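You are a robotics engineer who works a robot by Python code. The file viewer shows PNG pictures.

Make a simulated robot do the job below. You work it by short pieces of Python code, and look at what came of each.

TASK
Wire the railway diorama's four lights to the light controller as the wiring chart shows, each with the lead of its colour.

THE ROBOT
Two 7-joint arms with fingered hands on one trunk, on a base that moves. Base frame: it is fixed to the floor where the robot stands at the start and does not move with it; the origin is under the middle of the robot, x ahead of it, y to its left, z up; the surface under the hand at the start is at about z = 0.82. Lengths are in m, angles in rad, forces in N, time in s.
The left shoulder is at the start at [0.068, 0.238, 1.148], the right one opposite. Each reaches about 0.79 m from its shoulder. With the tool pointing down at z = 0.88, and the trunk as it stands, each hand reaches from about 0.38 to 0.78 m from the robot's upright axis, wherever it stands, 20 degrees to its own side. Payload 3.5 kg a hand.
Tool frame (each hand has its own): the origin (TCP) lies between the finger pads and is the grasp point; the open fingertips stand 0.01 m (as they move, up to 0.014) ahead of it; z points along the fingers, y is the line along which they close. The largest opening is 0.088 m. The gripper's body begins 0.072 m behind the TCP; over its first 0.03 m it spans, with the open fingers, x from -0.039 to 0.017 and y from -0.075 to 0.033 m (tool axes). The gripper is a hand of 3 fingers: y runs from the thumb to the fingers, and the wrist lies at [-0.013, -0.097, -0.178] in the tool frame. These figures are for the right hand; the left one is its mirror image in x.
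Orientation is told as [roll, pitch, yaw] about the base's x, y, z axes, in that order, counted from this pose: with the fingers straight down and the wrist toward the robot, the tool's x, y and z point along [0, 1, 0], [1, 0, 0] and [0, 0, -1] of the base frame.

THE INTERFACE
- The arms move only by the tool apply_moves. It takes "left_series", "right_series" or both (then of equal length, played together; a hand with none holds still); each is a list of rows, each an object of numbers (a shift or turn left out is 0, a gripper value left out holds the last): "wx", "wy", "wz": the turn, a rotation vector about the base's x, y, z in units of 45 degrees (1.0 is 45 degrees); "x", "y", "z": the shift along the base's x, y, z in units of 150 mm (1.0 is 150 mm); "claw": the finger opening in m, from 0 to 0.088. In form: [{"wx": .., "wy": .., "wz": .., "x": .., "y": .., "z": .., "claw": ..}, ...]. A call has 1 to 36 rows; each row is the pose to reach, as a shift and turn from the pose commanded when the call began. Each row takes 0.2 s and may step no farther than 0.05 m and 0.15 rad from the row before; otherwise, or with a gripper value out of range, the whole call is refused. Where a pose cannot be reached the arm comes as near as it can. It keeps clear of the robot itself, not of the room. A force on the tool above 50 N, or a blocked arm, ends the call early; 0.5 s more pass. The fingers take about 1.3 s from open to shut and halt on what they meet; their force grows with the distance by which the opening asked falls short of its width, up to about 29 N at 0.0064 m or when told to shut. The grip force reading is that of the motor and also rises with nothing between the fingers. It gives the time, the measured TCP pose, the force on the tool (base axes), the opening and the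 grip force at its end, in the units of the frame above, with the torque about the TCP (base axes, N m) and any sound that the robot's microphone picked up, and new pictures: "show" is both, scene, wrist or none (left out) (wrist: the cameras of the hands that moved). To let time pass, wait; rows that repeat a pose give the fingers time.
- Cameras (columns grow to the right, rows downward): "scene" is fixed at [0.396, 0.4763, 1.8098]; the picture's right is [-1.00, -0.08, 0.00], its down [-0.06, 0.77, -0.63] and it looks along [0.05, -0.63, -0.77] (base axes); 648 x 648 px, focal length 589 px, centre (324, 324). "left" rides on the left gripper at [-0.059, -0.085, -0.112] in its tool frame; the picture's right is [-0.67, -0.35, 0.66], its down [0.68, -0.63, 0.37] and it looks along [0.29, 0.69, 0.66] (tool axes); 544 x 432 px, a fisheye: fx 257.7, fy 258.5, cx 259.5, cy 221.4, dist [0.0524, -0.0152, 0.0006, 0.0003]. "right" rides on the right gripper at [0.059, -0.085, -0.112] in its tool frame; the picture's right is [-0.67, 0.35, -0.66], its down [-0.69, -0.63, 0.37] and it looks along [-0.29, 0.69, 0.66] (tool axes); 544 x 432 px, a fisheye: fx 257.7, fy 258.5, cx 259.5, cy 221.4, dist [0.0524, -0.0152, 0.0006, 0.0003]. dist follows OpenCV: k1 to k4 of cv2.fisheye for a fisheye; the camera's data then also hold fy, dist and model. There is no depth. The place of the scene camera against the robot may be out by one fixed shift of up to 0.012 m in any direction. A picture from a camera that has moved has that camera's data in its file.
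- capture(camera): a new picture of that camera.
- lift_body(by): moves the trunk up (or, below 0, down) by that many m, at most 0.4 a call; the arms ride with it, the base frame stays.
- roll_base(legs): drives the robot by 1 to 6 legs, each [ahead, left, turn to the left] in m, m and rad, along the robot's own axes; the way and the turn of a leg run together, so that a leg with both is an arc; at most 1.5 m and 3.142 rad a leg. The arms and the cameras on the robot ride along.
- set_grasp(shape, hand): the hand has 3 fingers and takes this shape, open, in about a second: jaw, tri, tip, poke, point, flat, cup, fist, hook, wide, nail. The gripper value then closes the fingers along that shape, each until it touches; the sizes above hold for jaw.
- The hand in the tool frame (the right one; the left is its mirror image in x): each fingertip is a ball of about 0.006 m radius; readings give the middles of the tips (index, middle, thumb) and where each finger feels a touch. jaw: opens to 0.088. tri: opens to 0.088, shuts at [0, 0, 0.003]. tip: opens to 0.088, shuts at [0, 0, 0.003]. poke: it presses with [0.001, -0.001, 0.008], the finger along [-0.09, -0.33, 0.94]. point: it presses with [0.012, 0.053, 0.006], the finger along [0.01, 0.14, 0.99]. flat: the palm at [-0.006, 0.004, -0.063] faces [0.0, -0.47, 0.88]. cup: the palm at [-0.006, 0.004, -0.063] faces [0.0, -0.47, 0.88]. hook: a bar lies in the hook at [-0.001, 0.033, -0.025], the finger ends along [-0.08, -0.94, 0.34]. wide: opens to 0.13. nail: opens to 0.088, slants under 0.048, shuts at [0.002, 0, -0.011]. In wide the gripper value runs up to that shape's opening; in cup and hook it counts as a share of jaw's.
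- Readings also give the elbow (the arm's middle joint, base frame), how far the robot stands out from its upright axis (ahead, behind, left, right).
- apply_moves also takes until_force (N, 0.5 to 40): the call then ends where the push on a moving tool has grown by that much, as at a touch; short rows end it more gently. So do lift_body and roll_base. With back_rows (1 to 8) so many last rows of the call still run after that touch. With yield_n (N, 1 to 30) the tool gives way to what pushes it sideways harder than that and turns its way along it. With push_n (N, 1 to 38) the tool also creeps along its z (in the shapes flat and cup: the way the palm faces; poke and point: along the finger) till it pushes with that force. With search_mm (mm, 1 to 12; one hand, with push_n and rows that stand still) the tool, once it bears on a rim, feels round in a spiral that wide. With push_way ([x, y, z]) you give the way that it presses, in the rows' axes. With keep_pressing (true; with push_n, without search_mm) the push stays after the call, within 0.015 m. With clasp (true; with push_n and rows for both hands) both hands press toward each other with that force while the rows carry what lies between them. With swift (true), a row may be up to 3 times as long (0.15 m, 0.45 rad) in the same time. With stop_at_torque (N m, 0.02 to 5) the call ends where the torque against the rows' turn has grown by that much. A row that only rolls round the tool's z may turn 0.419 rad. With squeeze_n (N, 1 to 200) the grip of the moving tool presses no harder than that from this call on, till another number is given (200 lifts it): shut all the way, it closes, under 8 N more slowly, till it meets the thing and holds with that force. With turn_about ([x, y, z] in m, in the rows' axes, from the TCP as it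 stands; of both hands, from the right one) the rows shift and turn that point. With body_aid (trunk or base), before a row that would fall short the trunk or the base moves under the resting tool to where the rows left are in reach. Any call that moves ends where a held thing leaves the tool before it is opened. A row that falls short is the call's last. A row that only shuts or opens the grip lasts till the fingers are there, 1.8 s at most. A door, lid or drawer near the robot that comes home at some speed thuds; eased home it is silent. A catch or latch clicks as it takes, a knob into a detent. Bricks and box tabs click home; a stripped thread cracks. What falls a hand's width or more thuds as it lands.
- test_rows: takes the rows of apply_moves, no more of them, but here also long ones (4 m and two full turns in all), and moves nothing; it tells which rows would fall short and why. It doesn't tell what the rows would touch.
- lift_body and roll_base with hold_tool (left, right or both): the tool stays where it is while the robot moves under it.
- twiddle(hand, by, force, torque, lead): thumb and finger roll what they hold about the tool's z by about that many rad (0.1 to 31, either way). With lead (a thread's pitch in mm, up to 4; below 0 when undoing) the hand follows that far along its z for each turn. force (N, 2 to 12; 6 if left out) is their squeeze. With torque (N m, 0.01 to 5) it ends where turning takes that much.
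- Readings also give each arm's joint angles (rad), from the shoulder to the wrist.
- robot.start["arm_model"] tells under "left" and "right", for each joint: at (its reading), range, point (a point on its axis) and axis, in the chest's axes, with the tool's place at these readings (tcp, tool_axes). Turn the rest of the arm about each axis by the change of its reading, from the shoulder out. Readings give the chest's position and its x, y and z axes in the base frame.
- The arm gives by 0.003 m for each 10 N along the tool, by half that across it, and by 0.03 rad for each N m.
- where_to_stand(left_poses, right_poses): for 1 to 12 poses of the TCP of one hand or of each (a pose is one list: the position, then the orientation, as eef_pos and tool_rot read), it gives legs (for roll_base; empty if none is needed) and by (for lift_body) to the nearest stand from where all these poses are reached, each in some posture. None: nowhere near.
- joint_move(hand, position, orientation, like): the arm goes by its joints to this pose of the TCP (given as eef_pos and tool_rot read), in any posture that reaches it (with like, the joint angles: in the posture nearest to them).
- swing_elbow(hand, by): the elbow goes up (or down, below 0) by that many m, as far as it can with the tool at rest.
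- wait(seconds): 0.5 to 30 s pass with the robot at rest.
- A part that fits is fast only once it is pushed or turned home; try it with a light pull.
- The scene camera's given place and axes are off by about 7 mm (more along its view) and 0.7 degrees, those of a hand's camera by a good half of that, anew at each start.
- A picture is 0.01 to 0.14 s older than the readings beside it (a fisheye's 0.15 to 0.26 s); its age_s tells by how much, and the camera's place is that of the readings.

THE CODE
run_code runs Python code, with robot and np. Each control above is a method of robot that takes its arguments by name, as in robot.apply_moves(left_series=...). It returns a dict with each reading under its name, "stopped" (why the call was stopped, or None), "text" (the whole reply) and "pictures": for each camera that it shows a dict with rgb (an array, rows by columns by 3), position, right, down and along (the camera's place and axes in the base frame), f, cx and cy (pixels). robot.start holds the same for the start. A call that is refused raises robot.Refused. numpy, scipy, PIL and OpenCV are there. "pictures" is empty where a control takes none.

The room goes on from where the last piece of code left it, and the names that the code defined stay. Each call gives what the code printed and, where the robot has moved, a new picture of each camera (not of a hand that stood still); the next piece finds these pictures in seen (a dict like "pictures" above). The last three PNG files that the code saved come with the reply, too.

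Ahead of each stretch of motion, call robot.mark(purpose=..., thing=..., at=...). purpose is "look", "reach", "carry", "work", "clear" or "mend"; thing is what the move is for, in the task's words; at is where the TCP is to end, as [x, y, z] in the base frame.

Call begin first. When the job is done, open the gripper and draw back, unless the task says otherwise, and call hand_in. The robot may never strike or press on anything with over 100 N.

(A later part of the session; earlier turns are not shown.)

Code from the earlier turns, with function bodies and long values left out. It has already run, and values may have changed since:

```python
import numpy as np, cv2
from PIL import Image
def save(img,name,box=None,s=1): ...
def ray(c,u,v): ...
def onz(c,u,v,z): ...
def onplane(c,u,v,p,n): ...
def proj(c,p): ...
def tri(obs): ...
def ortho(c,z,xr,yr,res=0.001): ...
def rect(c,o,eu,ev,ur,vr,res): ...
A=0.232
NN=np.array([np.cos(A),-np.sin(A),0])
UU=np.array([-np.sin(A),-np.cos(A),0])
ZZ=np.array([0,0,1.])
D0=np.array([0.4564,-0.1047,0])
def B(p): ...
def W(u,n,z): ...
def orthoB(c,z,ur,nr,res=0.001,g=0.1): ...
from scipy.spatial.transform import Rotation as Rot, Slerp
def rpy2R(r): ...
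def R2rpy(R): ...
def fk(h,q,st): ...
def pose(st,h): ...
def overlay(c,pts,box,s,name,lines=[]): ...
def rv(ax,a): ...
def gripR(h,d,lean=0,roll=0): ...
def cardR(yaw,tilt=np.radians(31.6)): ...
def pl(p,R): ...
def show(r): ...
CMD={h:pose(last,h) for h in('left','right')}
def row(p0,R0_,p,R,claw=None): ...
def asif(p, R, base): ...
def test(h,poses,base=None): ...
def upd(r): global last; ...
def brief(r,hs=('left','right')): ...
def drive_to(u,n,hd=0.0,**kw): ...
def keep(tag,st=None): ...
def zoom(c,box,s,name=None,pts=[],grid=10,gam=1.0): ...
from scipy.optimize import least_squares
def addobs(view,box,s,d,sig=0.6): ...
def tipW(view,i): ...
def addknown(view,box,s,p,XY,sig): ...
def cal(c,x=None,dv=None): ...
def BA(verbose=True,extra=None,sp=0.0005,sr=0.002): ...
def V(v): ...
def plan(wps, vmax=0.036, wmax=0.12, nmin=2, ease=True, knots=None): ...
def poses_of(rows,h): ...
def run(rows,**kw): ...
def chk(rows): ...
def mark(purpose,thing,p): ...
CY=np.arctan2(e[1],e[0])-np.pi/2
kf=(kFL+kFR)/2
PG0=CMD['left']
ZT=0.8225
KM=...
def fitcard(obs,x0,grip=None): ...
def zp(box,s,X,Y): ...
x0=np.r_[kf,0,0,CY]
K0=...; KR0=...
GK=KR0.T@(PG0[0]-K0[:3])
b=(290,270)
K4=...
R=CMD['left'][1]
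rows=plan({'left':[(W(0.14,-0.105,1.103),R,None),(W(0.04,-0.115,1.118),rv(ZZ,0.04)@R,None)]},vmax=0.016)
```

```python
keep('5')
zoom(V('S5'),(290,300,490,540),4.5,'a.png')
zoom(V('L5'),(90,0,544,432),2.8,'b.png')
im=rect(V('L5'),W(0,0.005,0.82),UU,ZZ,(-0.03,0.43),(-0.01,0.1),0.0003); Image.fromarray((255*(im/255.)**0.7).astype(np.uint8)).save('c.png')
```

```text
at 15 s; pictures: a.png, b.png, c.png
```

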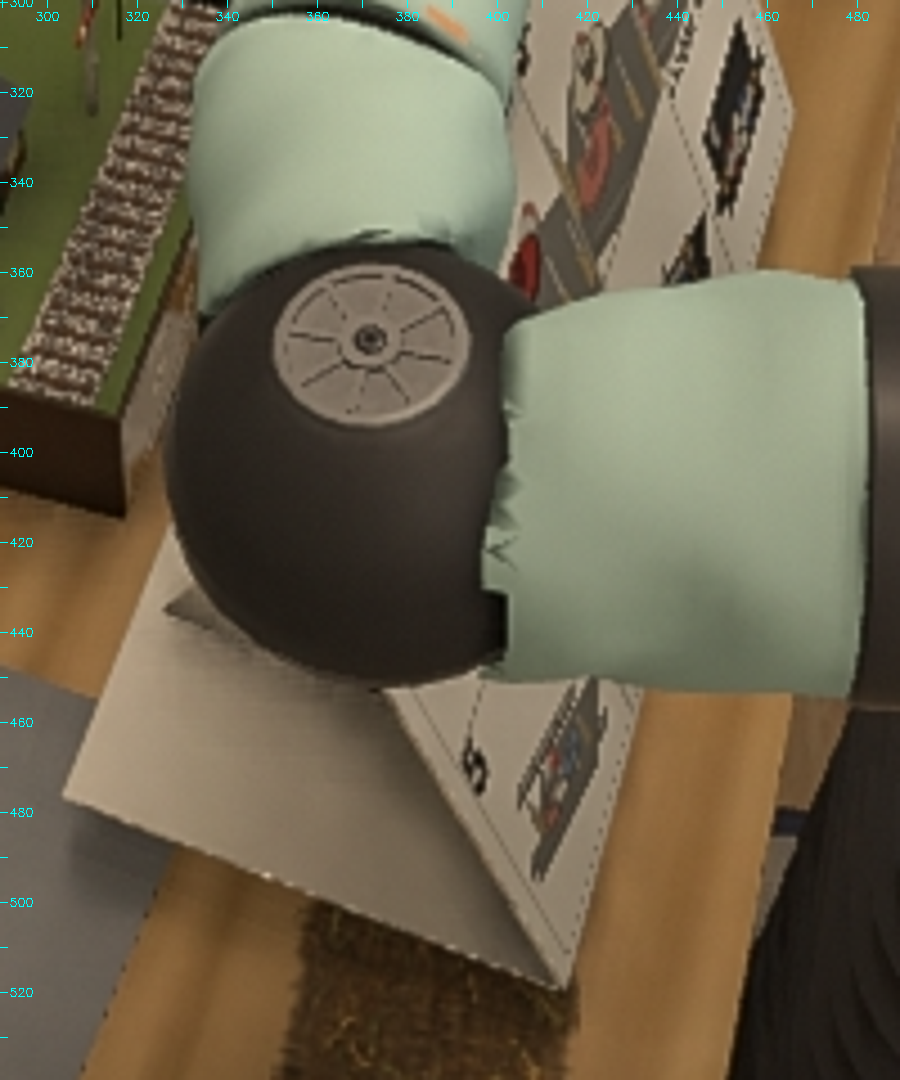

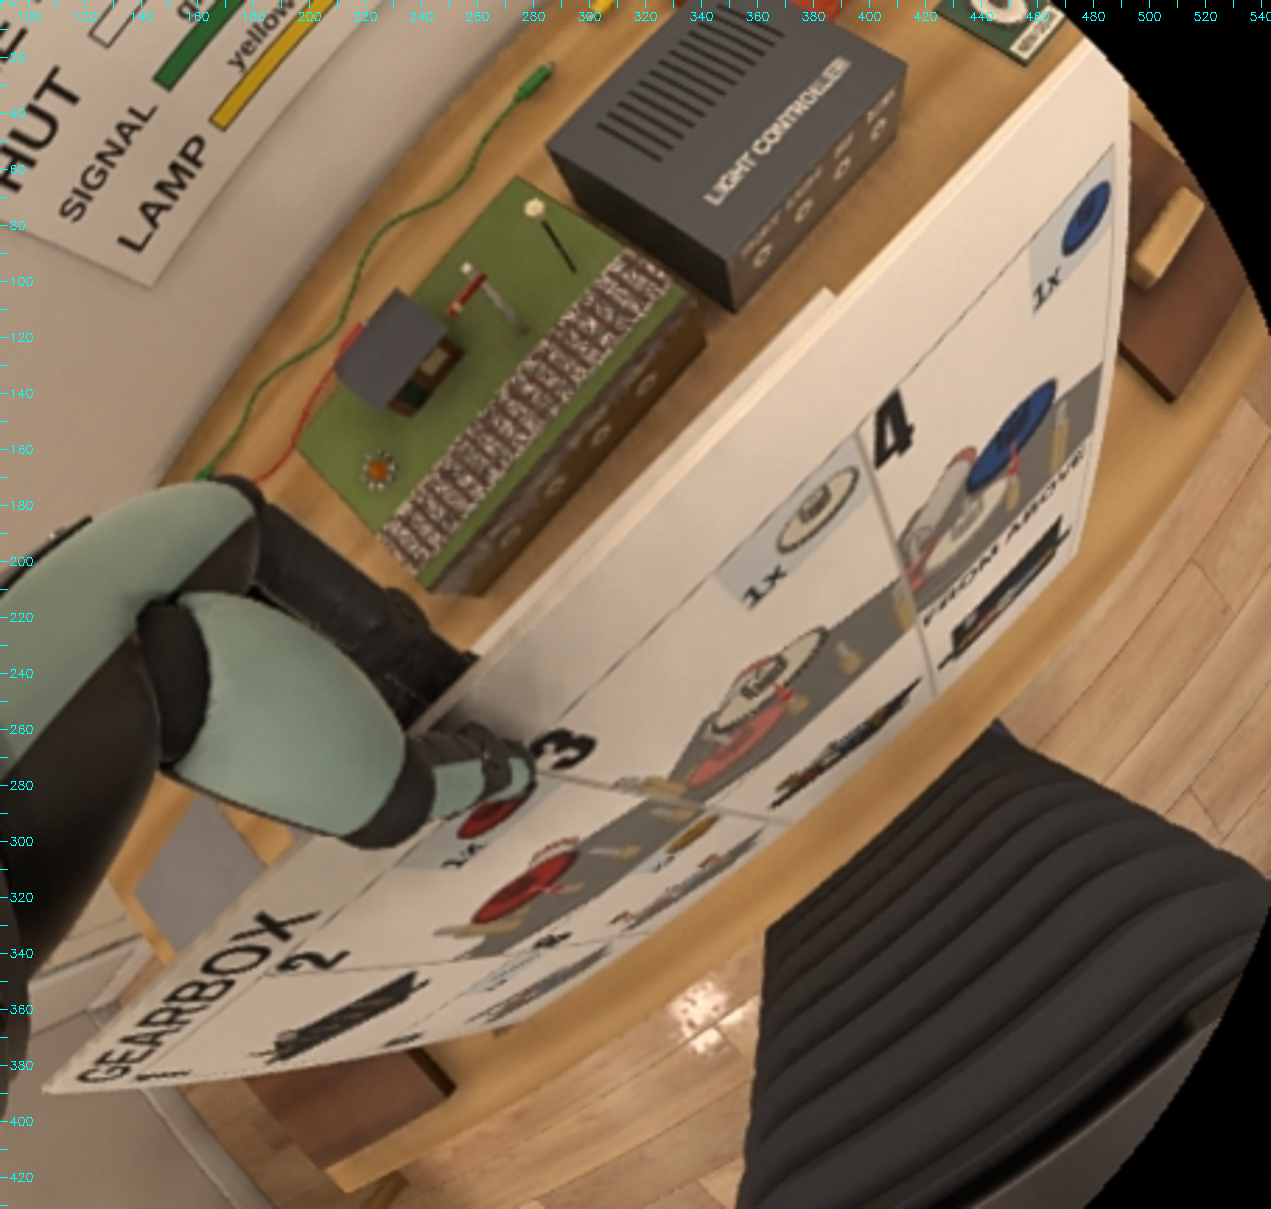

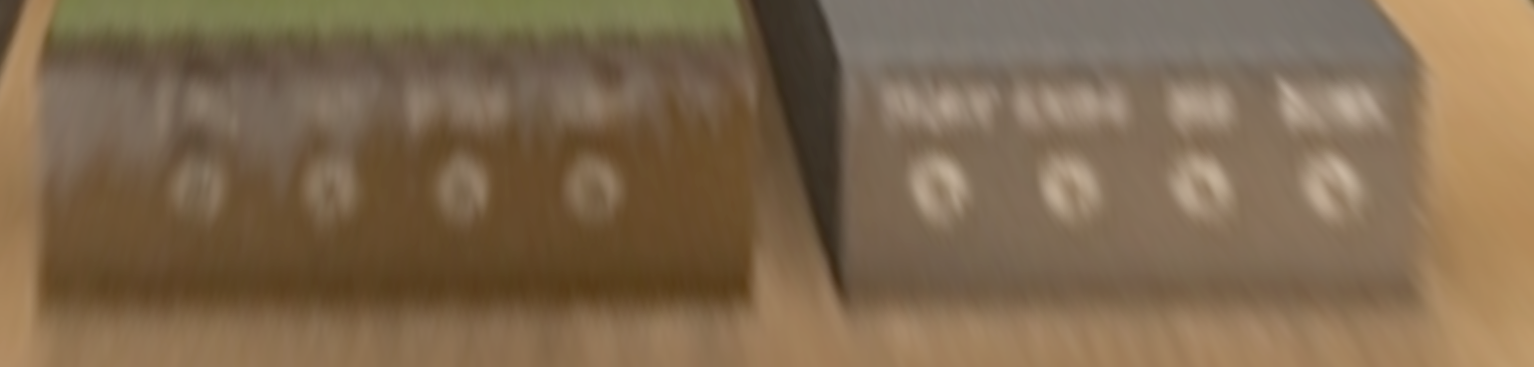

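```python
b=(290,300)
K5,KR5=fitcard([('S5','FL',*zp(b,4.5,566,990)),('S5','BL',*zp(b,4.5,63,794)),('S5','FR',*zp(b,4.5,795,118)),('L5','TL',*zp((90,0),2.8,44,1090)),('L5','FR',*zp((90,0),2.8,1076,553)),('L5','BR',*zp((90,0),2.8,827,289))],K4,(GK,CMD['left'][0]))
p5,R5=CMD['left']
KT={k:R5.T@(K5[:3]+KR5@np.array(v)-p5) for k,v in KM.items()}  # card corners in tool
KRT=R5.T@KR5
Sc=V('S2')
zb=0.835
print('brown board',B(onz(Sc,321,573.8,zb)),B(onz(Sc,415,603.5,zb)), B(onz(V('L5'),*zp((90,0),2.8,443,1087),zb)),B(onz(V('L5'),*zp((90,0),2.8,326,1166),zb)),B(onz(V('L5'),*zp((90,0),2.8,456,1087),ZT)),'table corner',B(onz(V('L5'),*zp((90,0),2.8,346,1192),ZT)))
zoom(Sc,(280,540,460,648),6,'a.png')
```

```text
res [ 0.   1.3  0.6  1.1  1.2  1.6 -0.9 -0.4 -0.4 -1.8  0.7 -1.5 -1.3 -0.2 -0. ] rpy [ 0.0042 -0.1207 -0.0391]
FL [-0.1755 -0.2134  0.8657]
FR [ 0.2442 -0.2296  0.8639]
BL [-0.1681 -0.025   0.8895]
BR [ 0.2515 -0.0413  0.8878]
TL [-0.1698 -0.096   1.1428]
TR [ 0.2498 -0.1123  1.1411]
brown board [-0.2889 -0.0919  0.835 ] [-0.2873 -0.2402  0.835 ] [-0.2954 -0.2288  0.835 ] [-0.4694 -0.2371  0.835 ] [-0.2968 -0.2371  0.8225] table corner [-0.4902 -0.2712  0.8225]
at 15 s; pictures: a.png
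```

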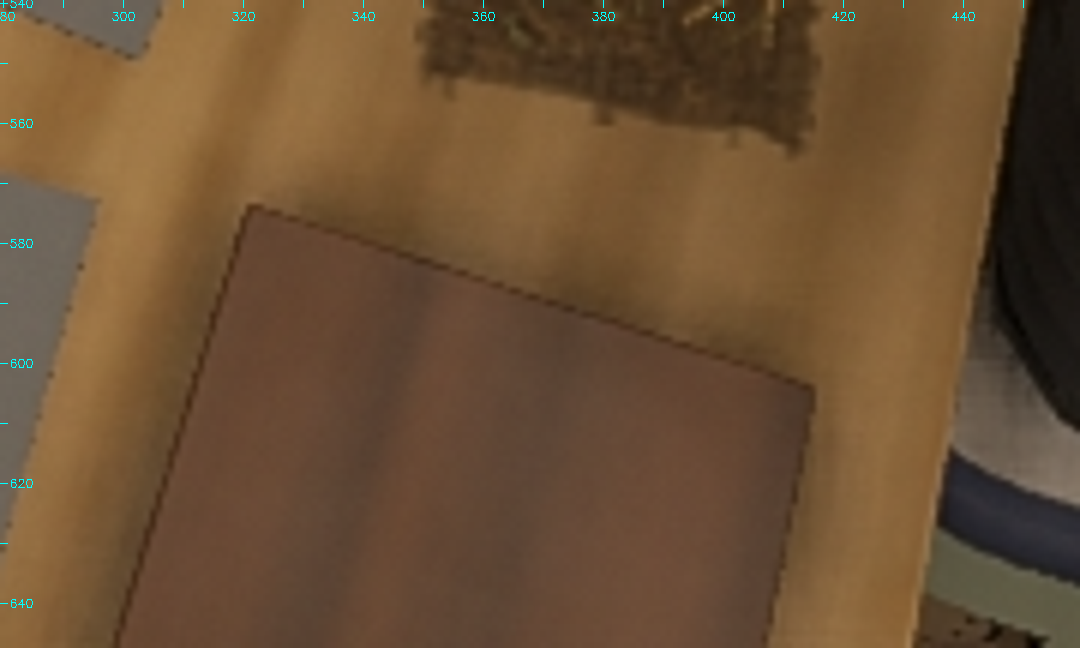

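```python
yaw5=Rot.from_matrix(KR5).as_euler('xyz')[2]+A
def Rk(yaw): return rv(ZZ,yaw-yaw5)@R5
PU,PN,PZ=-0.325,-0.15,0.836
pA=W(PU-0.106,PN,PZ+0.256+0.012)
wp=[(W(-0.16,-0.12,1.125),Rk(0.08),None),(W(-0.32,-0.135,1.125),Rk(0.65),None),(W(-0.41,-0.148,1.12),Rk(1.35),None),(pA,Rk(np.pi/2),None)]
rows=plan({'left':wp},vmax=0.025,wmax=0.085)
for p,R in poses_of(rows,'left')[::3]: print(*[np.round(B(p+R@KT[k]),2) for k in('FL','FR','BL','BR')])
ok=chk(rows)
```

```text
[-0.19 -0.21  0.87] [ 0.23 -0.23  0.86] [-0.18 -0.03  0.89] [ 0.24 -0.04  0.89]
[-0.26 -0.22  0.87] [ 0.16 -0.23  0.87] [-0.25 -0.03  0.89] [ 0.17 -0.04  0.89]
[-0.33 -0.23  0.87] [ 0.09 -0.22  0.87] [-0.33 -0.05  0.9 ] [ 0.09 -0.03  0.89]
[-0.39 -0.26  0.87] [ 0.03 -0.2   0.87] [-0.41 -0.07  0.9 ] [ 0.   -0.01  0.89]
[-0.42 -0.32  0.87] [-0.04 -0.14  0.87] [-0.5  -0.14  0.9 ] [-0.11  0.03  0.89]
[-0.42 -0.36  0.87] [-0.1  -0.08  0.87] [-0.54 -0.21  0.9 ] [-0.22  0.06  0.89]
[-0.4  -0.38  0.87] [-0.16 -0.03  0.87] [-0.55 -0.27  0.9 ] [-0.31  0.07  0.89]
[-0.37 -0.38  0.87] [-0.22  0.01  0.87] [-0.54 -0.32  0.89] [-0.4   0.08  0.89]
[-0.33 -0.37  0.86] [-0.3   0.05  0.86] [-0.52 -0.35  0.88] [-0.49  0.06  0.88]
27 rows: ['every row is in reach']
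at 15 s; pictures: scene
```

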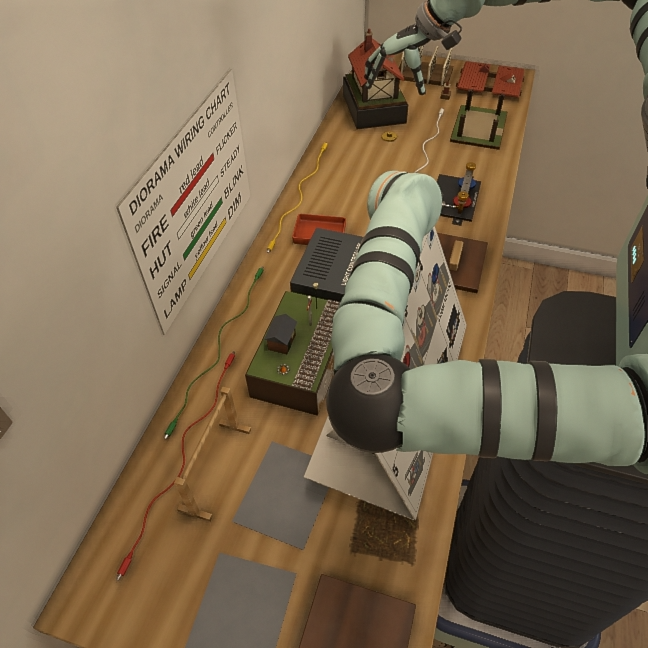

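```python
wp=[(W(-0.18,-0.135,1.125),Rk(0.04),None),(W(-0.33,-0.145,1.125),Rk(0.6),None),(W(-0.41,-0.15,1.12),Rk(1.33),None),(pA,Rk(np.pi/2),None)]
rows=plan({'left':wp},vmax=0.025,wmax=0.085)
for p,R in poses_of(rows,'left')[6:18:2]: print(*[np.round(B(p+R@KT[k]),3) for k in('FL','BR')])
if chk(rows):
    mark('carry','gearbox card, out of the way',W(PU-0.136,PN,PZ+0.241)); r=run(rows); print(r['left_fingertips'],r.get('left_touch'))
```

```text
[-0.326 -0.238  0.871] [ 0.094 -0.049  0.894]
[-0.371 -0.248  0.872] [ 0.044 -0.048  0.894]
[-0.412 -0.264  0.872] [-0.01  -0.039  0.894]
[-0.439 -0.299  0.872] [-0.079 -0.011  0.894]
[-0.447 -0.335  0.872] [-0.155  0.021  0.894]
[-0.441 -0.36   0.872] [-0.219  0.044  0.894]
29 rows: ['every row is in reach']
t 22.1 stopped: None | base [ 0.0426 -0.4714] 0.002 chest [-0.0396, -0.0281, 1.3336]
  left B [-0.4312 -0.1504  1.1034] rot [0.002, 0.517, 1.34] F [-0.4, 0.4, -2.8] T [0.1, 0.0, -0.04] w 0.0 g 28.9 elb [-0.4918 -0.4243  1.4198] q [0.691, 1.874, -1.019, 1.981, 2.007, -1.415, 2.346]
  >> left joints allow a turn about the tool's z of: [0.873, -0.524]
[[-0.0056, 0.0021, 0.0036], [0.0103, 0.0026, 0.0024], [-0.0001, -0.0069, 0.0019]] [[-0.005, -0.0009, 0.0037], [0.0102, -0.0006, 0.0032], [0.0, -0.0042, 0.0023]]
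at 22 s; pictures: scene, left
```

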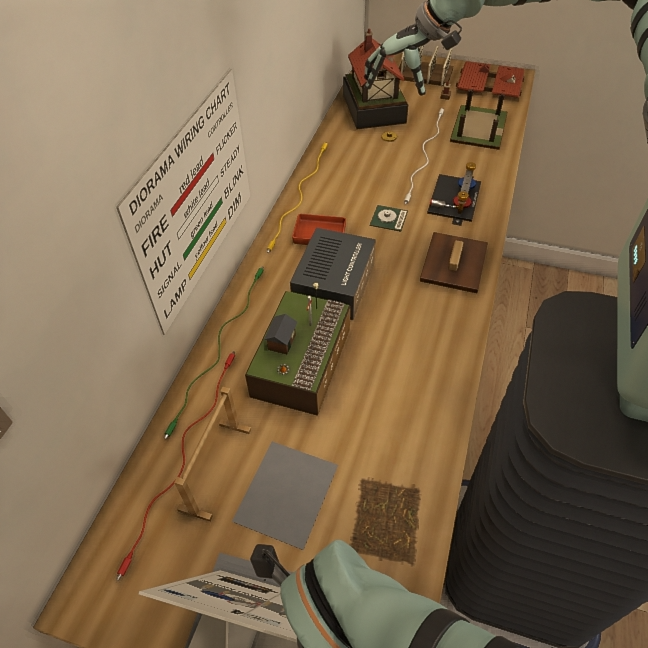

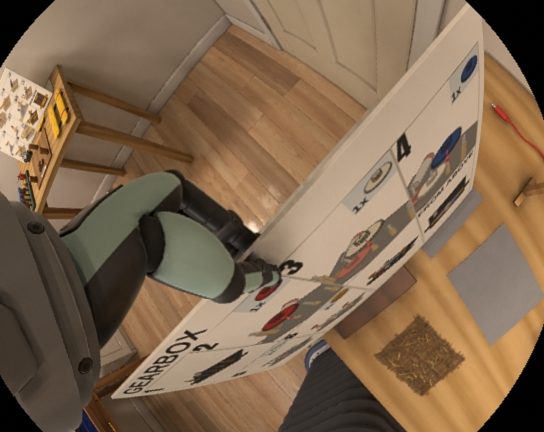

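```python
keep('6')
zoom(V('L6'),(90,0,544,432),2.8,'b.png')
zoom(V('S6'),(120,540,320,648),6,'a.png')
```

```text
at 22 s; pictures: b.png, a.png
```

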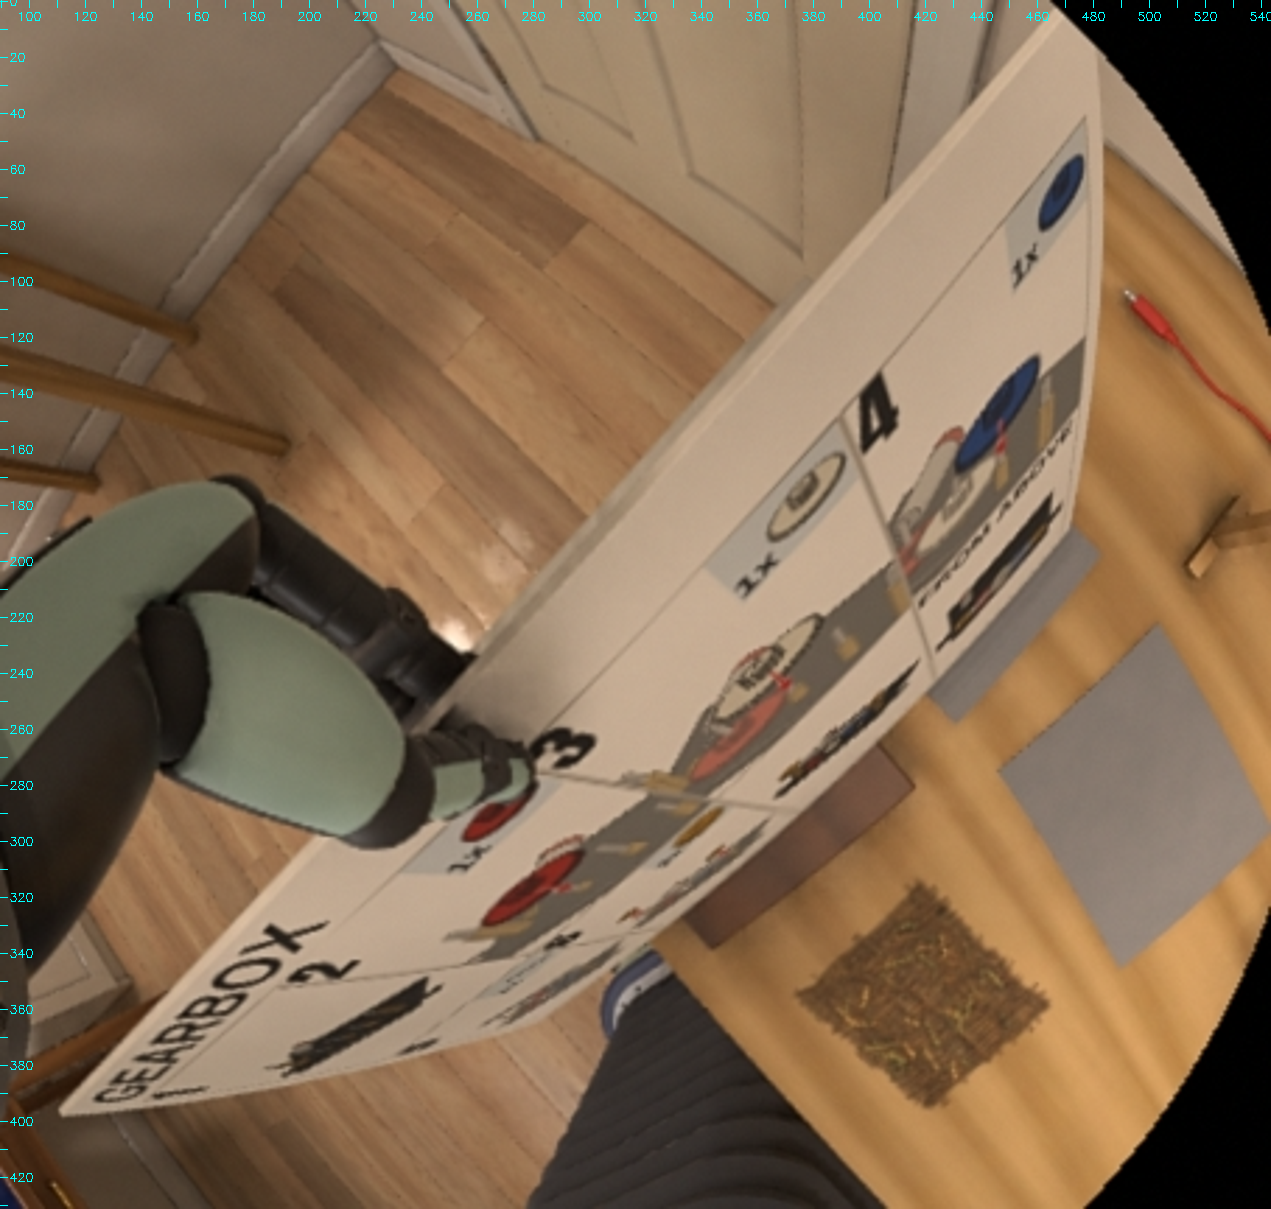

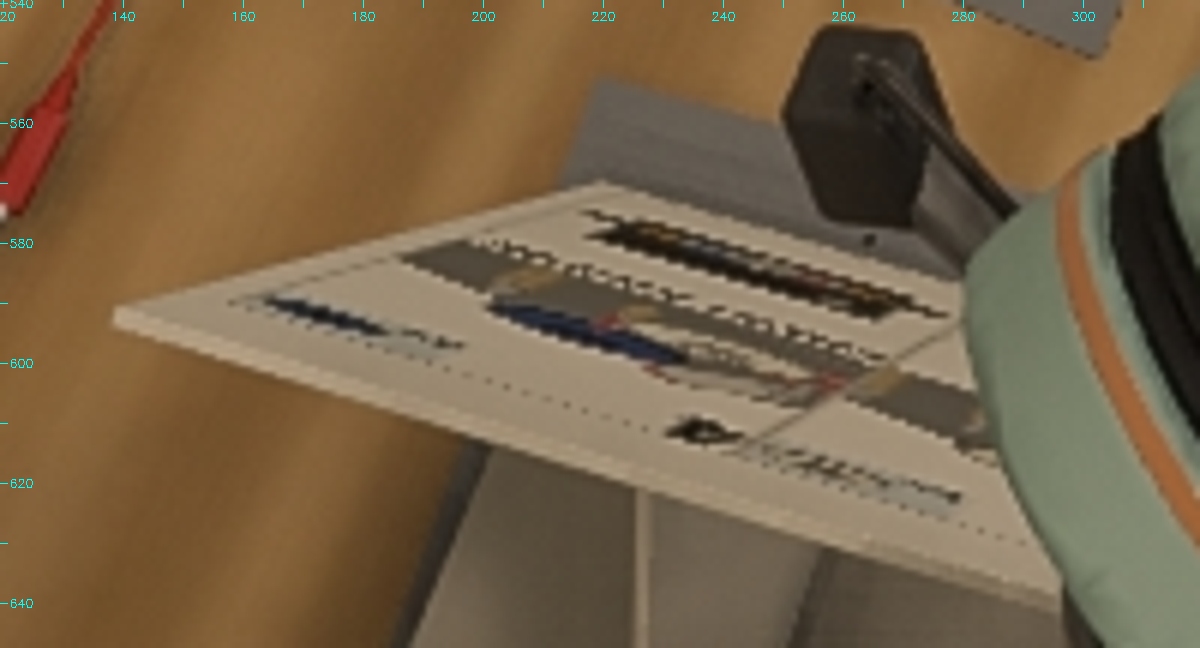

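```python
p6,R6=CMD['left']
x0=np.r_[p6+R6@(KT['FL']+KT['FR'])/2,Rot.from_matrix(R6@KRT).as_rotvec()]
K6,KR6=fitcard([('S6','TR',*zp((120,540),6,116,312)),('S6','FR',*zp((120,540),6,601,180)),('L6','TL',*zp((90,0),2.8,60,1112)),('L6','FR',*zp((90,0),2.8,1072,527))],x0,(GK,p6))
yw=Rot.from_matrix(KR6).as_euler('xyz')[2]
fe=K6[:3].copy(); print('front edge',B(fe))
drop=fe[2]-PZ
pB=p6-drop*ZZ
fe[2]=PZ; pC=fe+rv(ZZ,yw)@GK
print(B(pB),B(pC))
rows=plan({'left':[(pB,R6,None),((pB+pC)/2+0.0015*ZZ,R6,None),(pC+0.001*ZZ,R6,None)]},vmax=0.008)
rows['left_series']+=[rows['left_series'][-1]]*2
r=run(rows,until_force=6); print(r['left_fingertips'],r.get('left_touch'))
```

```text
res [-0.5  0.2 -1.7 -1.1 -0.4 -0.4 -1.6  0.8 -1.4 -1.8 -0.3] rpy [-0.0086 -0.1416  1.6039]
FL [-0.3195 -0.3586  0.8452]
FR [-0.3329  0.0611  0.8487]
BL [-0.5074 -0.3649  0.873 ]
BR [-0.5208  0.0549  0.8765]
TL [-0.431  -0.3646  1.1247]
TR [-0.4444  0.0552  1.1283]
front edge [-0.3265 -0.1488  0.845 ]
[-0.4312 -0.1504  1.0944] [-0.4625 -0.1513  1.077 ]
t 24.5 stopped: stopped in row 7 (left hand): the force on the tool changed by as much as was asked; the commanded pose now lies on the row's line, as far along as the tool got | base [ 0.0426 -0.4714] 0.002 chest [-0.0397, -0.0279, 1.3336]
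  left B [-0.4587 -0.1506  1.0811] rot [0.002, 0.521, 1.341] F [1.1, 0.2, -0.2] T [-0.01, -0.06, -0.03] w 0.0 g 28.8 elb [-0.4913 -0.4236  1.4111] q [0.642, 1.857, -1.045, 1.89, 1.979, -1.335, 2.232]
  >> left joints allow a turn about the tool's z of: [0.698, -0.698]
  >> stopped in row 7 (left hand): the force on the tool changed by as much as was asked; the commanded pose now lies on the row's line, as far along as the tool got
[[-0.0056, 0.0021, 0.0036], [0.0103, 0.0026, 0.0024], [-0.0001, -0.0069, 0.0019]] [[-0.0044, -0.0008, 0.0031], [0.0103, -0.0009, 0.0017], [0.0006, -0.0029, 0.0021]]
at 25 s; pictures: scene, left
```

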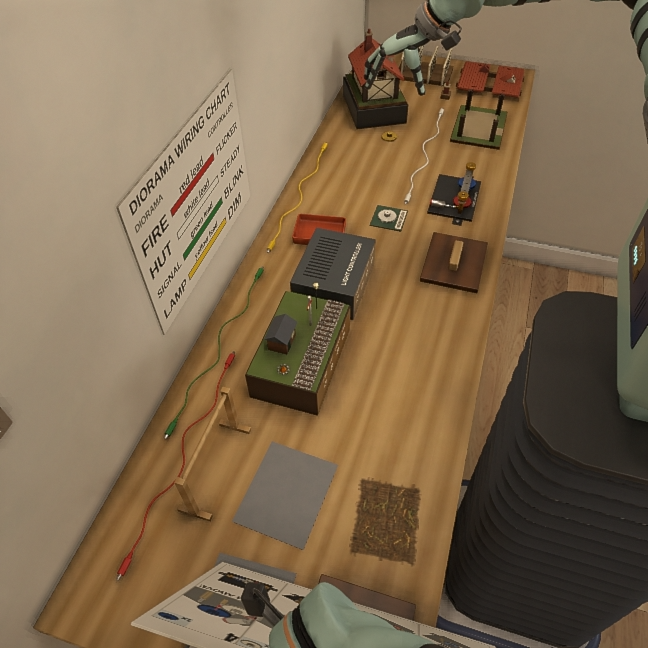

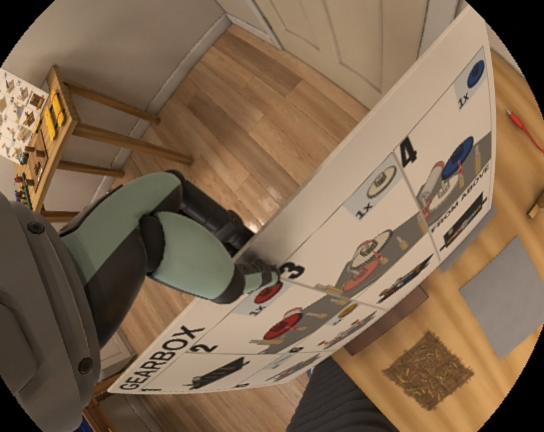

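```python
keep('7')
p7,R7=CMD['left']; PARK=(p7.copy(),R7.copy())
mark('clear','gearbox card',p7-R7[:,2]*0.075)
rows=plan({'left':[(p7-R7[:,2]*0.075,R7,0.045)]},vmax=0.025)
for x in rows['left_series']: x['claw']=0.045
rows['left_series']=[dict(claw=0.035)]+rows['left_series']
r=run(rows)
```

```text
t 27.6 stopped: None | base [ 0.0426 -0.4714] 0.002 chest [-0.04, -0.0283, 1.3336]
  left B [-0.495  -0.1529  1.1453] rot [0.003, 0.521, 1.341] F [-0.5, 0.1, -0.2] T [-0.01, 0.0, 0.01] w 0.0438 g 0.1 elb [-0.4894 -0.4379  1.4364] q [0.691, 1.955, -0.993, 1.787, 2.175, -1.466, 2.087]
  >> left joints allow a turn about the tool's z of: [1.222, -0.698]
at 28 s; pictures: scene, left
```

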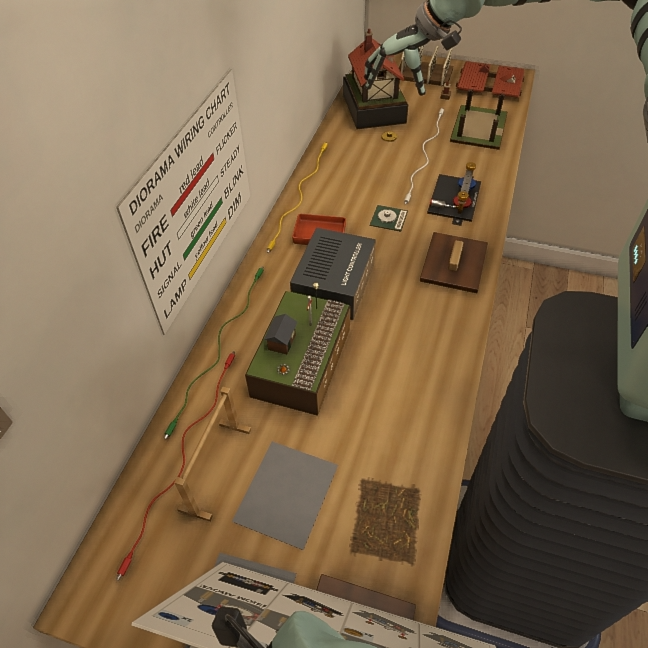

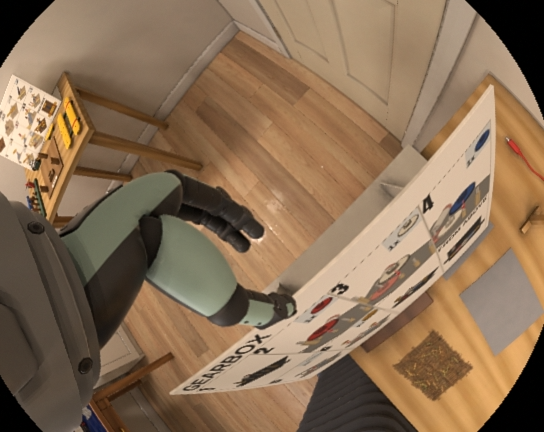

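```python
keep('8')
def tri2(obs):
    p,e=tri([(V(v),*zp(b,s,X,Y)) for v,b,s,X,Y in obs]); return p,np.round(e,4)
r0=('R0',(0,150),5); l1=('L1',(260,20),3.5); s0=('S0',(200,180),4)
for n,o in dict(FL=[(*r0,602,305),(*l1,742,450),(*s0,358,650)],RL=[(*r0,724,216),(*l1,701,404),(*s0,310,617)],BL=[(*r0,780,208),(*l1,663,400),(*s0,258,632)],BR=[(*r0,941,437),(*l1,733,318)],RR=[(*r0,897,466),(*l1,770,320)],FR=[(*r0,777,559),(*l1,812,367),(*s0,388,572)]).items():
    p,e=tri2(o); print(n,B(p),e)
zoom(V('S8'),(330,20,540,230),5,'a.png')
zoom(V('R2'),(270,320,420,432),7,'b.png')
zoom(V('L8'),(150,50,544,432),3,'c.png')
```

```text
FL [0.0458 0.077  0.9448] [0.0006 0.0022 0.0021]
RL [0.0459 0.0983 0.96  ] [0.0014 0.0023 0.0018]
BL [0.0454 0.1227 0.9421] [0.0003 0.0008 0.0009]
BR [0.1014 0.1229 0.9412] [0.0002 0.0002]
RR [0.1008 0.1022 0.9541] [0.0008 0.0008]
FR [0.1014 0.0807 0.9366] [0.     0.0007 0.0007]
at 28 s; pictures: a.png, b.png, c.png
```

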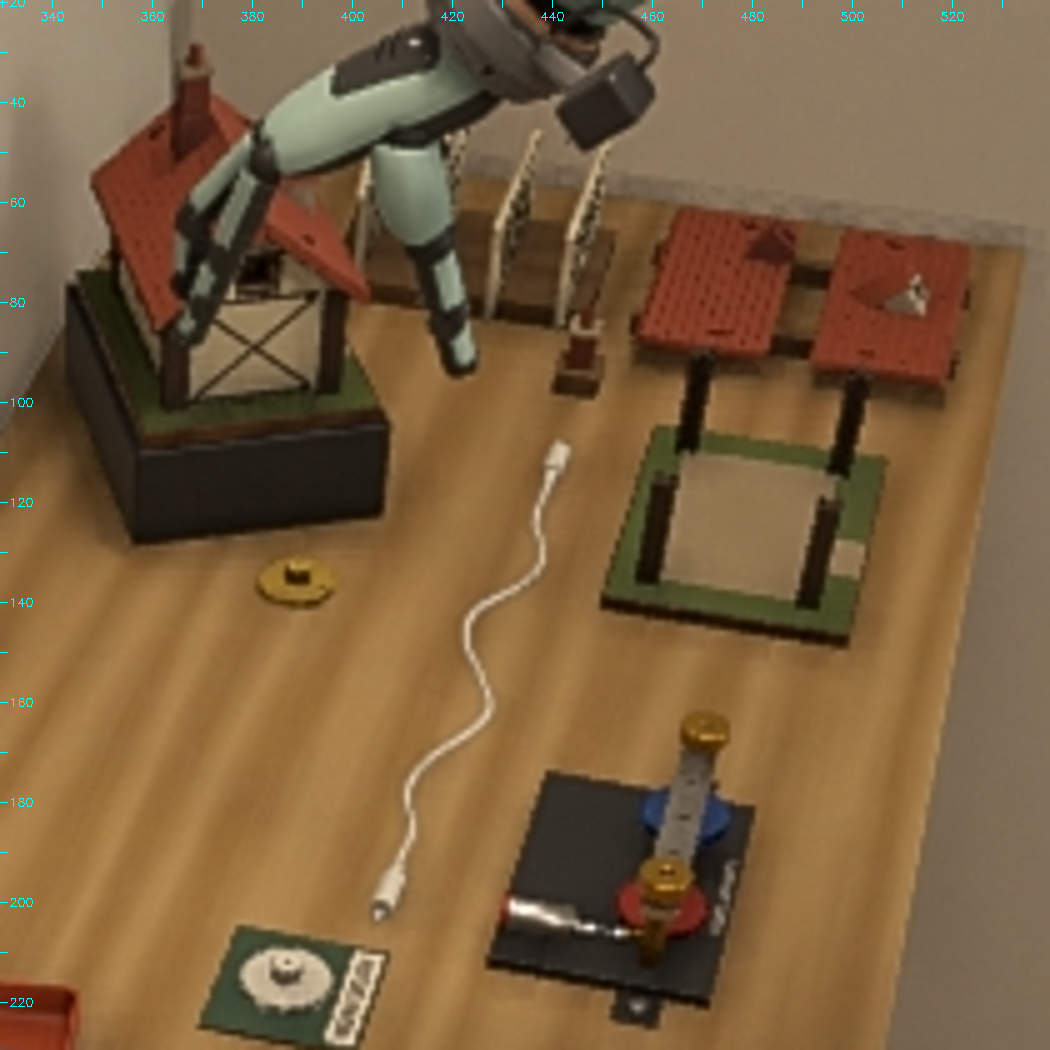

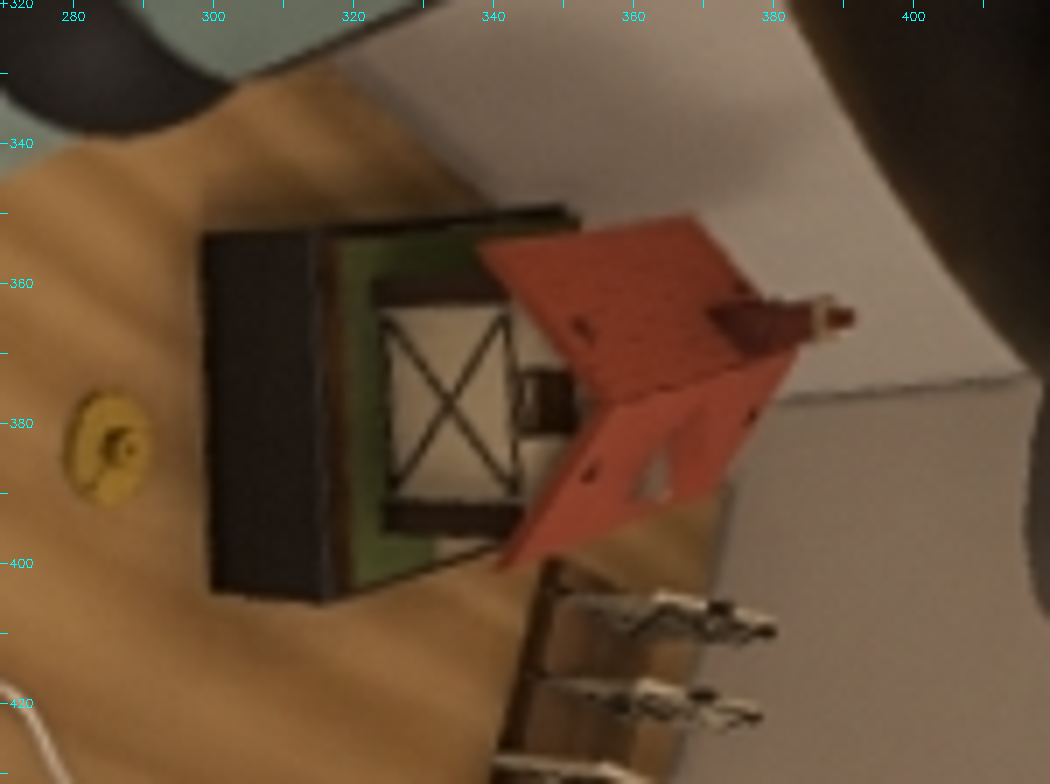

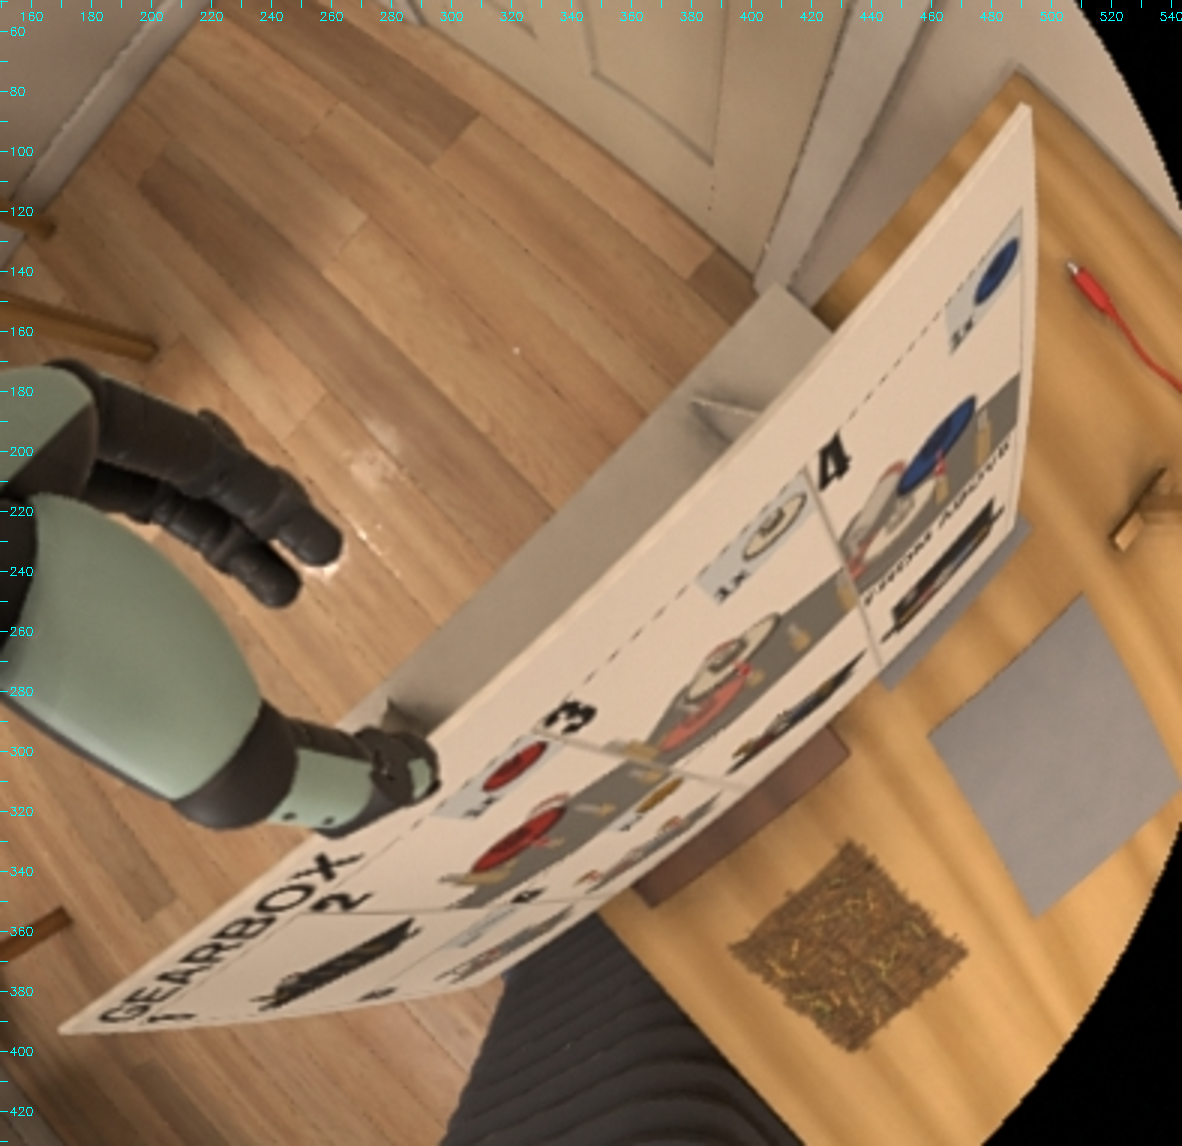

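```python
from scipy.spatial import cKDTree
sb=('S0',(320,20),5); s8=('S8',(330,20),5); r2=('R2',(270,320),7)
HO={}
for n,o in dict(eaveBL=[(*sb,207,327),(*r2,477,245)],eaveFL=[(*sb,420,297),(*r2,497,572)],ridgeL=[(*sb,318,233),(*r2,612,405)],chim=[(*sb,245,45),(*r2,853,317)],eaveBR=[(*sb,141,180),(*r2,692,215)],baseBL=[(*sb,184,543),(*r2,203,235)],baseFL=[(*sb,433,515),(*r2,212,590)]).items():
    p,e=tri2(o); HO[n]=B(p); print(n,B(p),e)
Sc=V('S8')
for n,(X,Y) in dict(p1=(648,578),p2=(808,603),p3=(688,448),p4=(838,472),chimpart=(577,385),whR=(562,442)).items(): print(n,B(onz(Sc,*zp((330,20),5,X,Y),0.83)))
def boxpts(u,n,z,d=0.004):
    g=[np.linspace(a,b,max(2,int((b-a)/d)+1)) for a,b in(u,n,z)]
    o=[]
    for i in range(3):
        for e in (g[i][0],g[i][-1]):
            gg=list(g); gg[i]=np.array([e]); o.append(np.stack(np.meshgrid(*gg),-1).reshape(-1,3))
    return np.vstack(o)
def quad(a,b,c,d=0.004):
    a,b,c=map(np.array,(a,b,c)); s=np.linspace(0,1,int(np.linalg.norm(b-a)/d)+2); t=np.linspace(0,1,int(np.linalg.norm(c-a)/d)+2)
    S_,T_=np.meshgrid(s,t); return a+S_.reshape(-1,1)*(b-a)+T_.reshape(-1,1)*(c-a)
ENV={'dio':boxpts((-0.015,0.202),(0.005,0.143),(0.82,0.903)),'ctl':boxpts((0.229,0.409),(0.005,0.144),(0.82,0.899)),
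 'hut':np.vstack([quad((0.045,0.077,0.943),(0.102,0.077,0.943),(0.045,0.1,0.959),.003),quad((0.045,0.123,0.943),(0.102,0.123,0.943),(0.045,0.1,0.959),.003),boxpts((0.048,0.099),(0.08,0.12),(0.9,0.94))]),
 'signal':np.vstack([boxpts((0.127,0.133),(0.061,0.067),(0.9,0.986)),boxpts((0.105,0.133),(0.058,0.062),(0.968,0.978))]),'lamp':boxpts((0.168,0.179),(0.061,0.071),(0.9,0.978)),
 'rack':np.vstack([boxpts((u-0.006,u+0.006),(0.136,0.148),(0.82,0.953)) for u in(-0.256,-0.085)]+[boxpts((u-0.006,u+0.006),(0.112,0.174),(0.82,0.832)) for u in(-0.256,-0.085)]+[boxpts((-0.256,-0.085),(0.137,0.147),(0.937,0.948))]),
 'tray':boxpts((0.43,0.525),(0.09,0.22),(0.82,0.845)),
 'card':quad((-0.325,-0.36,0.838),(-0.335,0.062,0.838),(-0.475,-0.365,1.102),.006),
 'press':np.vstack([boxpts((0.39,0.56),(-0.24,-0.10),(0.82,0.84),.006),boxpts((0.43,0.52),(-0.18,-0.16),(0.84,0.865))]),
 'gearbox':boxpts((0.62,0.80),(-0.19,-0.07),(0.82,0.895),.006)}
TREES={k:cKDTree(v) for k,v in ENV.items()}
def Bv(P): 
    P=np.asarray(P)-D0; return np.stack([P@UU,P@NN,P[...,2]],-1)
def seg(a,b,r0,r1=None,d=0.008):
    a=np.array(a,float);b=np.array(b,float); r1=r0 if r1 is None else r1
    n=int(np.linalg.norm(b-a)/d)+2; t=np.linspace(0,1,n)[:,None]; return np.hstack([a+(b-a)*t,r0+(r1-r0)*t])
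def handmodel(h,w):
    o={}
    f=[]
    for x,xk in((0.005,0.006),(-0.009,-0.014)):
        f+=[seg((x,0.006+w/2,0.003),(x,0.017+w*0.42,-0.018),0.006,0.007,.004),seg((x,0.017+w*0.42,-0.018),(xk,0.024,-0.055),0.007,0.010)]
    f+=[seg((0,-0.006-w/2,0.003),(0,-0.022-w*0.3,-0.03),0.006,0.010,.004),seg((0,-0.022-w*0.3,-0.03),(0,-0.025,-0.065),0.012,0.018)]
    o['fing']=np.vstack(f)
    o['palm']=seg((-0.004,0.012,-0.065),(-0.011,-0.03,-0.095),0.02,0.027)
    c=np.array([-0.0127,-0.048,-0.113]); e1=np.array([1,0,0]); e2=np.array([0,0.8,-0.6])
    o['flange']=np.array([list(c+0.028*(np.cos(a)*e1+np.sin(a)*e2))+[0.014] for a in np.linspace(0,6.28,16)])
    o['l6']=seg((-0.0127,-0.068,-0.14),(-0.0127,-0.097,-0.178),0.038,0.046)
    cam=np.array([0.059,-0.085,-0.112]); al=np.array([-0.29,0.69,0.66]); cc=cam-0.017*al
    o['cam']=np.vstack([[list(cc)+[0.02]],seg(cc,(0.02,-0.06,-0.118),0.008)])
    if h=='left':
        for v in o.values(): v[:,0]*=-1
    return o
def armspheres(h,p,R,w,q=None,st=None):
    o={k:np.hstack([p+v[:,:3]@R.T,v[:,3:]]) for k,v in handmodel(h,w).items()}
    if q is not None:
        pts,axs,tcp,Rt=fk(h,q,st); pts=pts+(p-tcp)
        a6=axs[5]*np.sign(axs[5]@(pts[4]-pts[5]))
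        e1=np.cross(a6,[0.3,0.5,0.8]); e1/=np.linalg.norm(e1); e2=np.cross(a6,e1)
        o['wrist']=np.array([list(pts[5]+a6*t+0.032*(np.cos(a)*e1+np.sin(a)*e2))+[0.013] for a in np.linspace(0,6.28,16) for t in(0,0.02,0.04)])
        o['fore']=seg(pts[5]+(pts[4]-pts[5])*0.3,pts[3],0.046,0.05,0.02); o['upper']=seg(pts[3],pts[1],0.055,0.06,0.02)
    return o
def clear(sp,skip=()):
    out=[]
    for k,v in sp.items():
        b=Bv(v[:,:3])
        for e,t in TREES.items():
            if e in skip: continue
            out.append((float((t.query(b)[0]-v[:,3]).min()),k,e))
        out.append((float((0.302-b[:,1]-v[:,3]).min()),k,'wall'))
        if k!='fing': out.append((float((b[:,2]-v[:,3]-ZT).min()),k,'table'))
    return sorted(out)
def fmt(c,n=3): return ' '.join('%s/%s %.0f'%(k,e,d*1000) for d,k,e in c[:n])
for nm,h,p,d in [('redR','right',W(0.048,0.212,0.831),UU),('redL','left',W(-0.367,0.211,0.831),-UU),('greenL','left',W(-0.123,0.254,0.831),-UU),('greenR','right',W(0.292,0.246,0.831),UU)]:
    for lean in(0,0.15,0.3):
        for roll in(0,0.12,0.25):
            print(nm,lean,roll,fmt(clear(armspheres(h,p,gripR(h,d,lean,roll),0.026))))
```

```text
eaveBL [0.9394 0.1883 0.9528] [0.001 0.001]
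eaveFL [1.0063 0.0833 0.9498] [0.0002 0.0002]
ridgeL [0.9804 0.1388 0.9952] [0.0032 0.0032]
chim [1.0675 0.2044 1.0478] [0.0011 0.0011]
eaveBR [1.0893 0.2697 0.9547] [0.0024 0.0024]
baseBL [0.9322 0.1962 0.822 ] [0.0007 0.0007]
baseFL [1.0061 0.0651 0.8187] [0.0012 0.0012]
p1 [ 0.9661 -0.0973  0.83  ]
p2 [ 0.9665 -0.1871  0.83  ]
p3 [ 1.1076 -0.0975  0.83  ]
p4 [ 1.1059 -0.186   0.83  ]
chimpart [ 1.1597 -0.0214  0.83  ]
whR [ 1.0936 -0.0244  0.83  ]
redR 0 0 l6/hut -3 flange/hut 8 flange/dio 10
redR 0 0.12 l6/hut 14 flange/hut 18 flange/dio 20
redR 0 0.25 flange/hut 31 flange/dio 32 l6/hut 33
redR 0.15 0 l6/hut -2 flange/hut 8 flange/dio 11
redR 0.15 0.12 l6/hut 14 flange/hut 18 flange/dio 20
redR 0.15 0.25 cam/rack 27 flange/hut 31 flange/dio 32
redR 0.3 0 l6/hut 4 flange/dio 8 flange/hut 10
redR 0.3 0.12 cam/rack 11 flange/dio 18 l6/hut 19
redR 0.3 0.25 cam/rack 10 flange/dio 30 flange/hut 32
redL 0 0 l6/card 25 cam/rack 26 palm/table 53
redL 0 0.12 cam/rack 23 l6/card 46 fing/wall 51
redL 0 0.25 cam/rack 26 palm/wall 43 fing/wall 44
redL 0.15 0 cam/rack 12 l6/card 42 palm/table 53
redL 0.15 0.12 cam/rack 5 fing/wall 50 palm/wall 51
redL 0.15 0.25 cam/rack 6 palm/wall 43 fing/wall 44
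redL 0.3 0 cam/rack 3 l6/rack 36 flange/rack 45
redL 0.3 0.12 cam/rack -8 l6/rack 40 flange/rack 49
redL 0.3 0.25 cam/rack -12 palm/wall 44 fing/wall 44
greenL 0 0 cam/rack 2 l6/rack 6 fing/wall 13
greenL 0 0.12 fing/wall 8 palm/wall 8 cam/rack 14
greenL 0 0.25 palm/wall 0 fing/wall 1 flange/wall 27
greenL 0.15 0 l6/rack 6 fing/wall 13 palm/wall 16
greenL 0.15 0.12 fing/wall 7 palm/wall 8 l6/rack 24
greenL 0.15 0.25 palm/wall 0 fing/wall 1 flange/wall 27
greenL 0.3 0 l6/rack -1 cam/dio 12 fing/wall 13
greenL 0.3 0.12 fing/wall 7 palm/wall 9 l6/rack 18
greenL 0.3 0.25 palm/wall 1 fing/wall 1 flange/wall 27
greenR 0 0 fing/wall 21 palm/wall 24 flange/ctl 29
greenR 0 0.12 fing/wall 16 palm/wall 16 flange/ctl 43
greenR 0 0.25 palm/wall 8 fing/wall 9 flange/wall 35
greenR 0.15 0 fing/wall 21 cam/dio 22 palm/wall 24
greenR 0.15 0.12 fing/wall 15 palm/wall 16 cam/dio 36
greenR 0.15 0.25 palm/wall 8 fing/wall 9 flange/wall 35
greenR 0.3 0 cam/dio 8 fing/wall 21 palm/wall 24
greenR 0.3 0.12 fing/wall 15 palm/wall 17 cam/dio 22
greenR 0.3 0.25 palm/wall 9 fing/wall 9 flange/wall 35
at 28 s; pictures: none, as the robot has not moved
```

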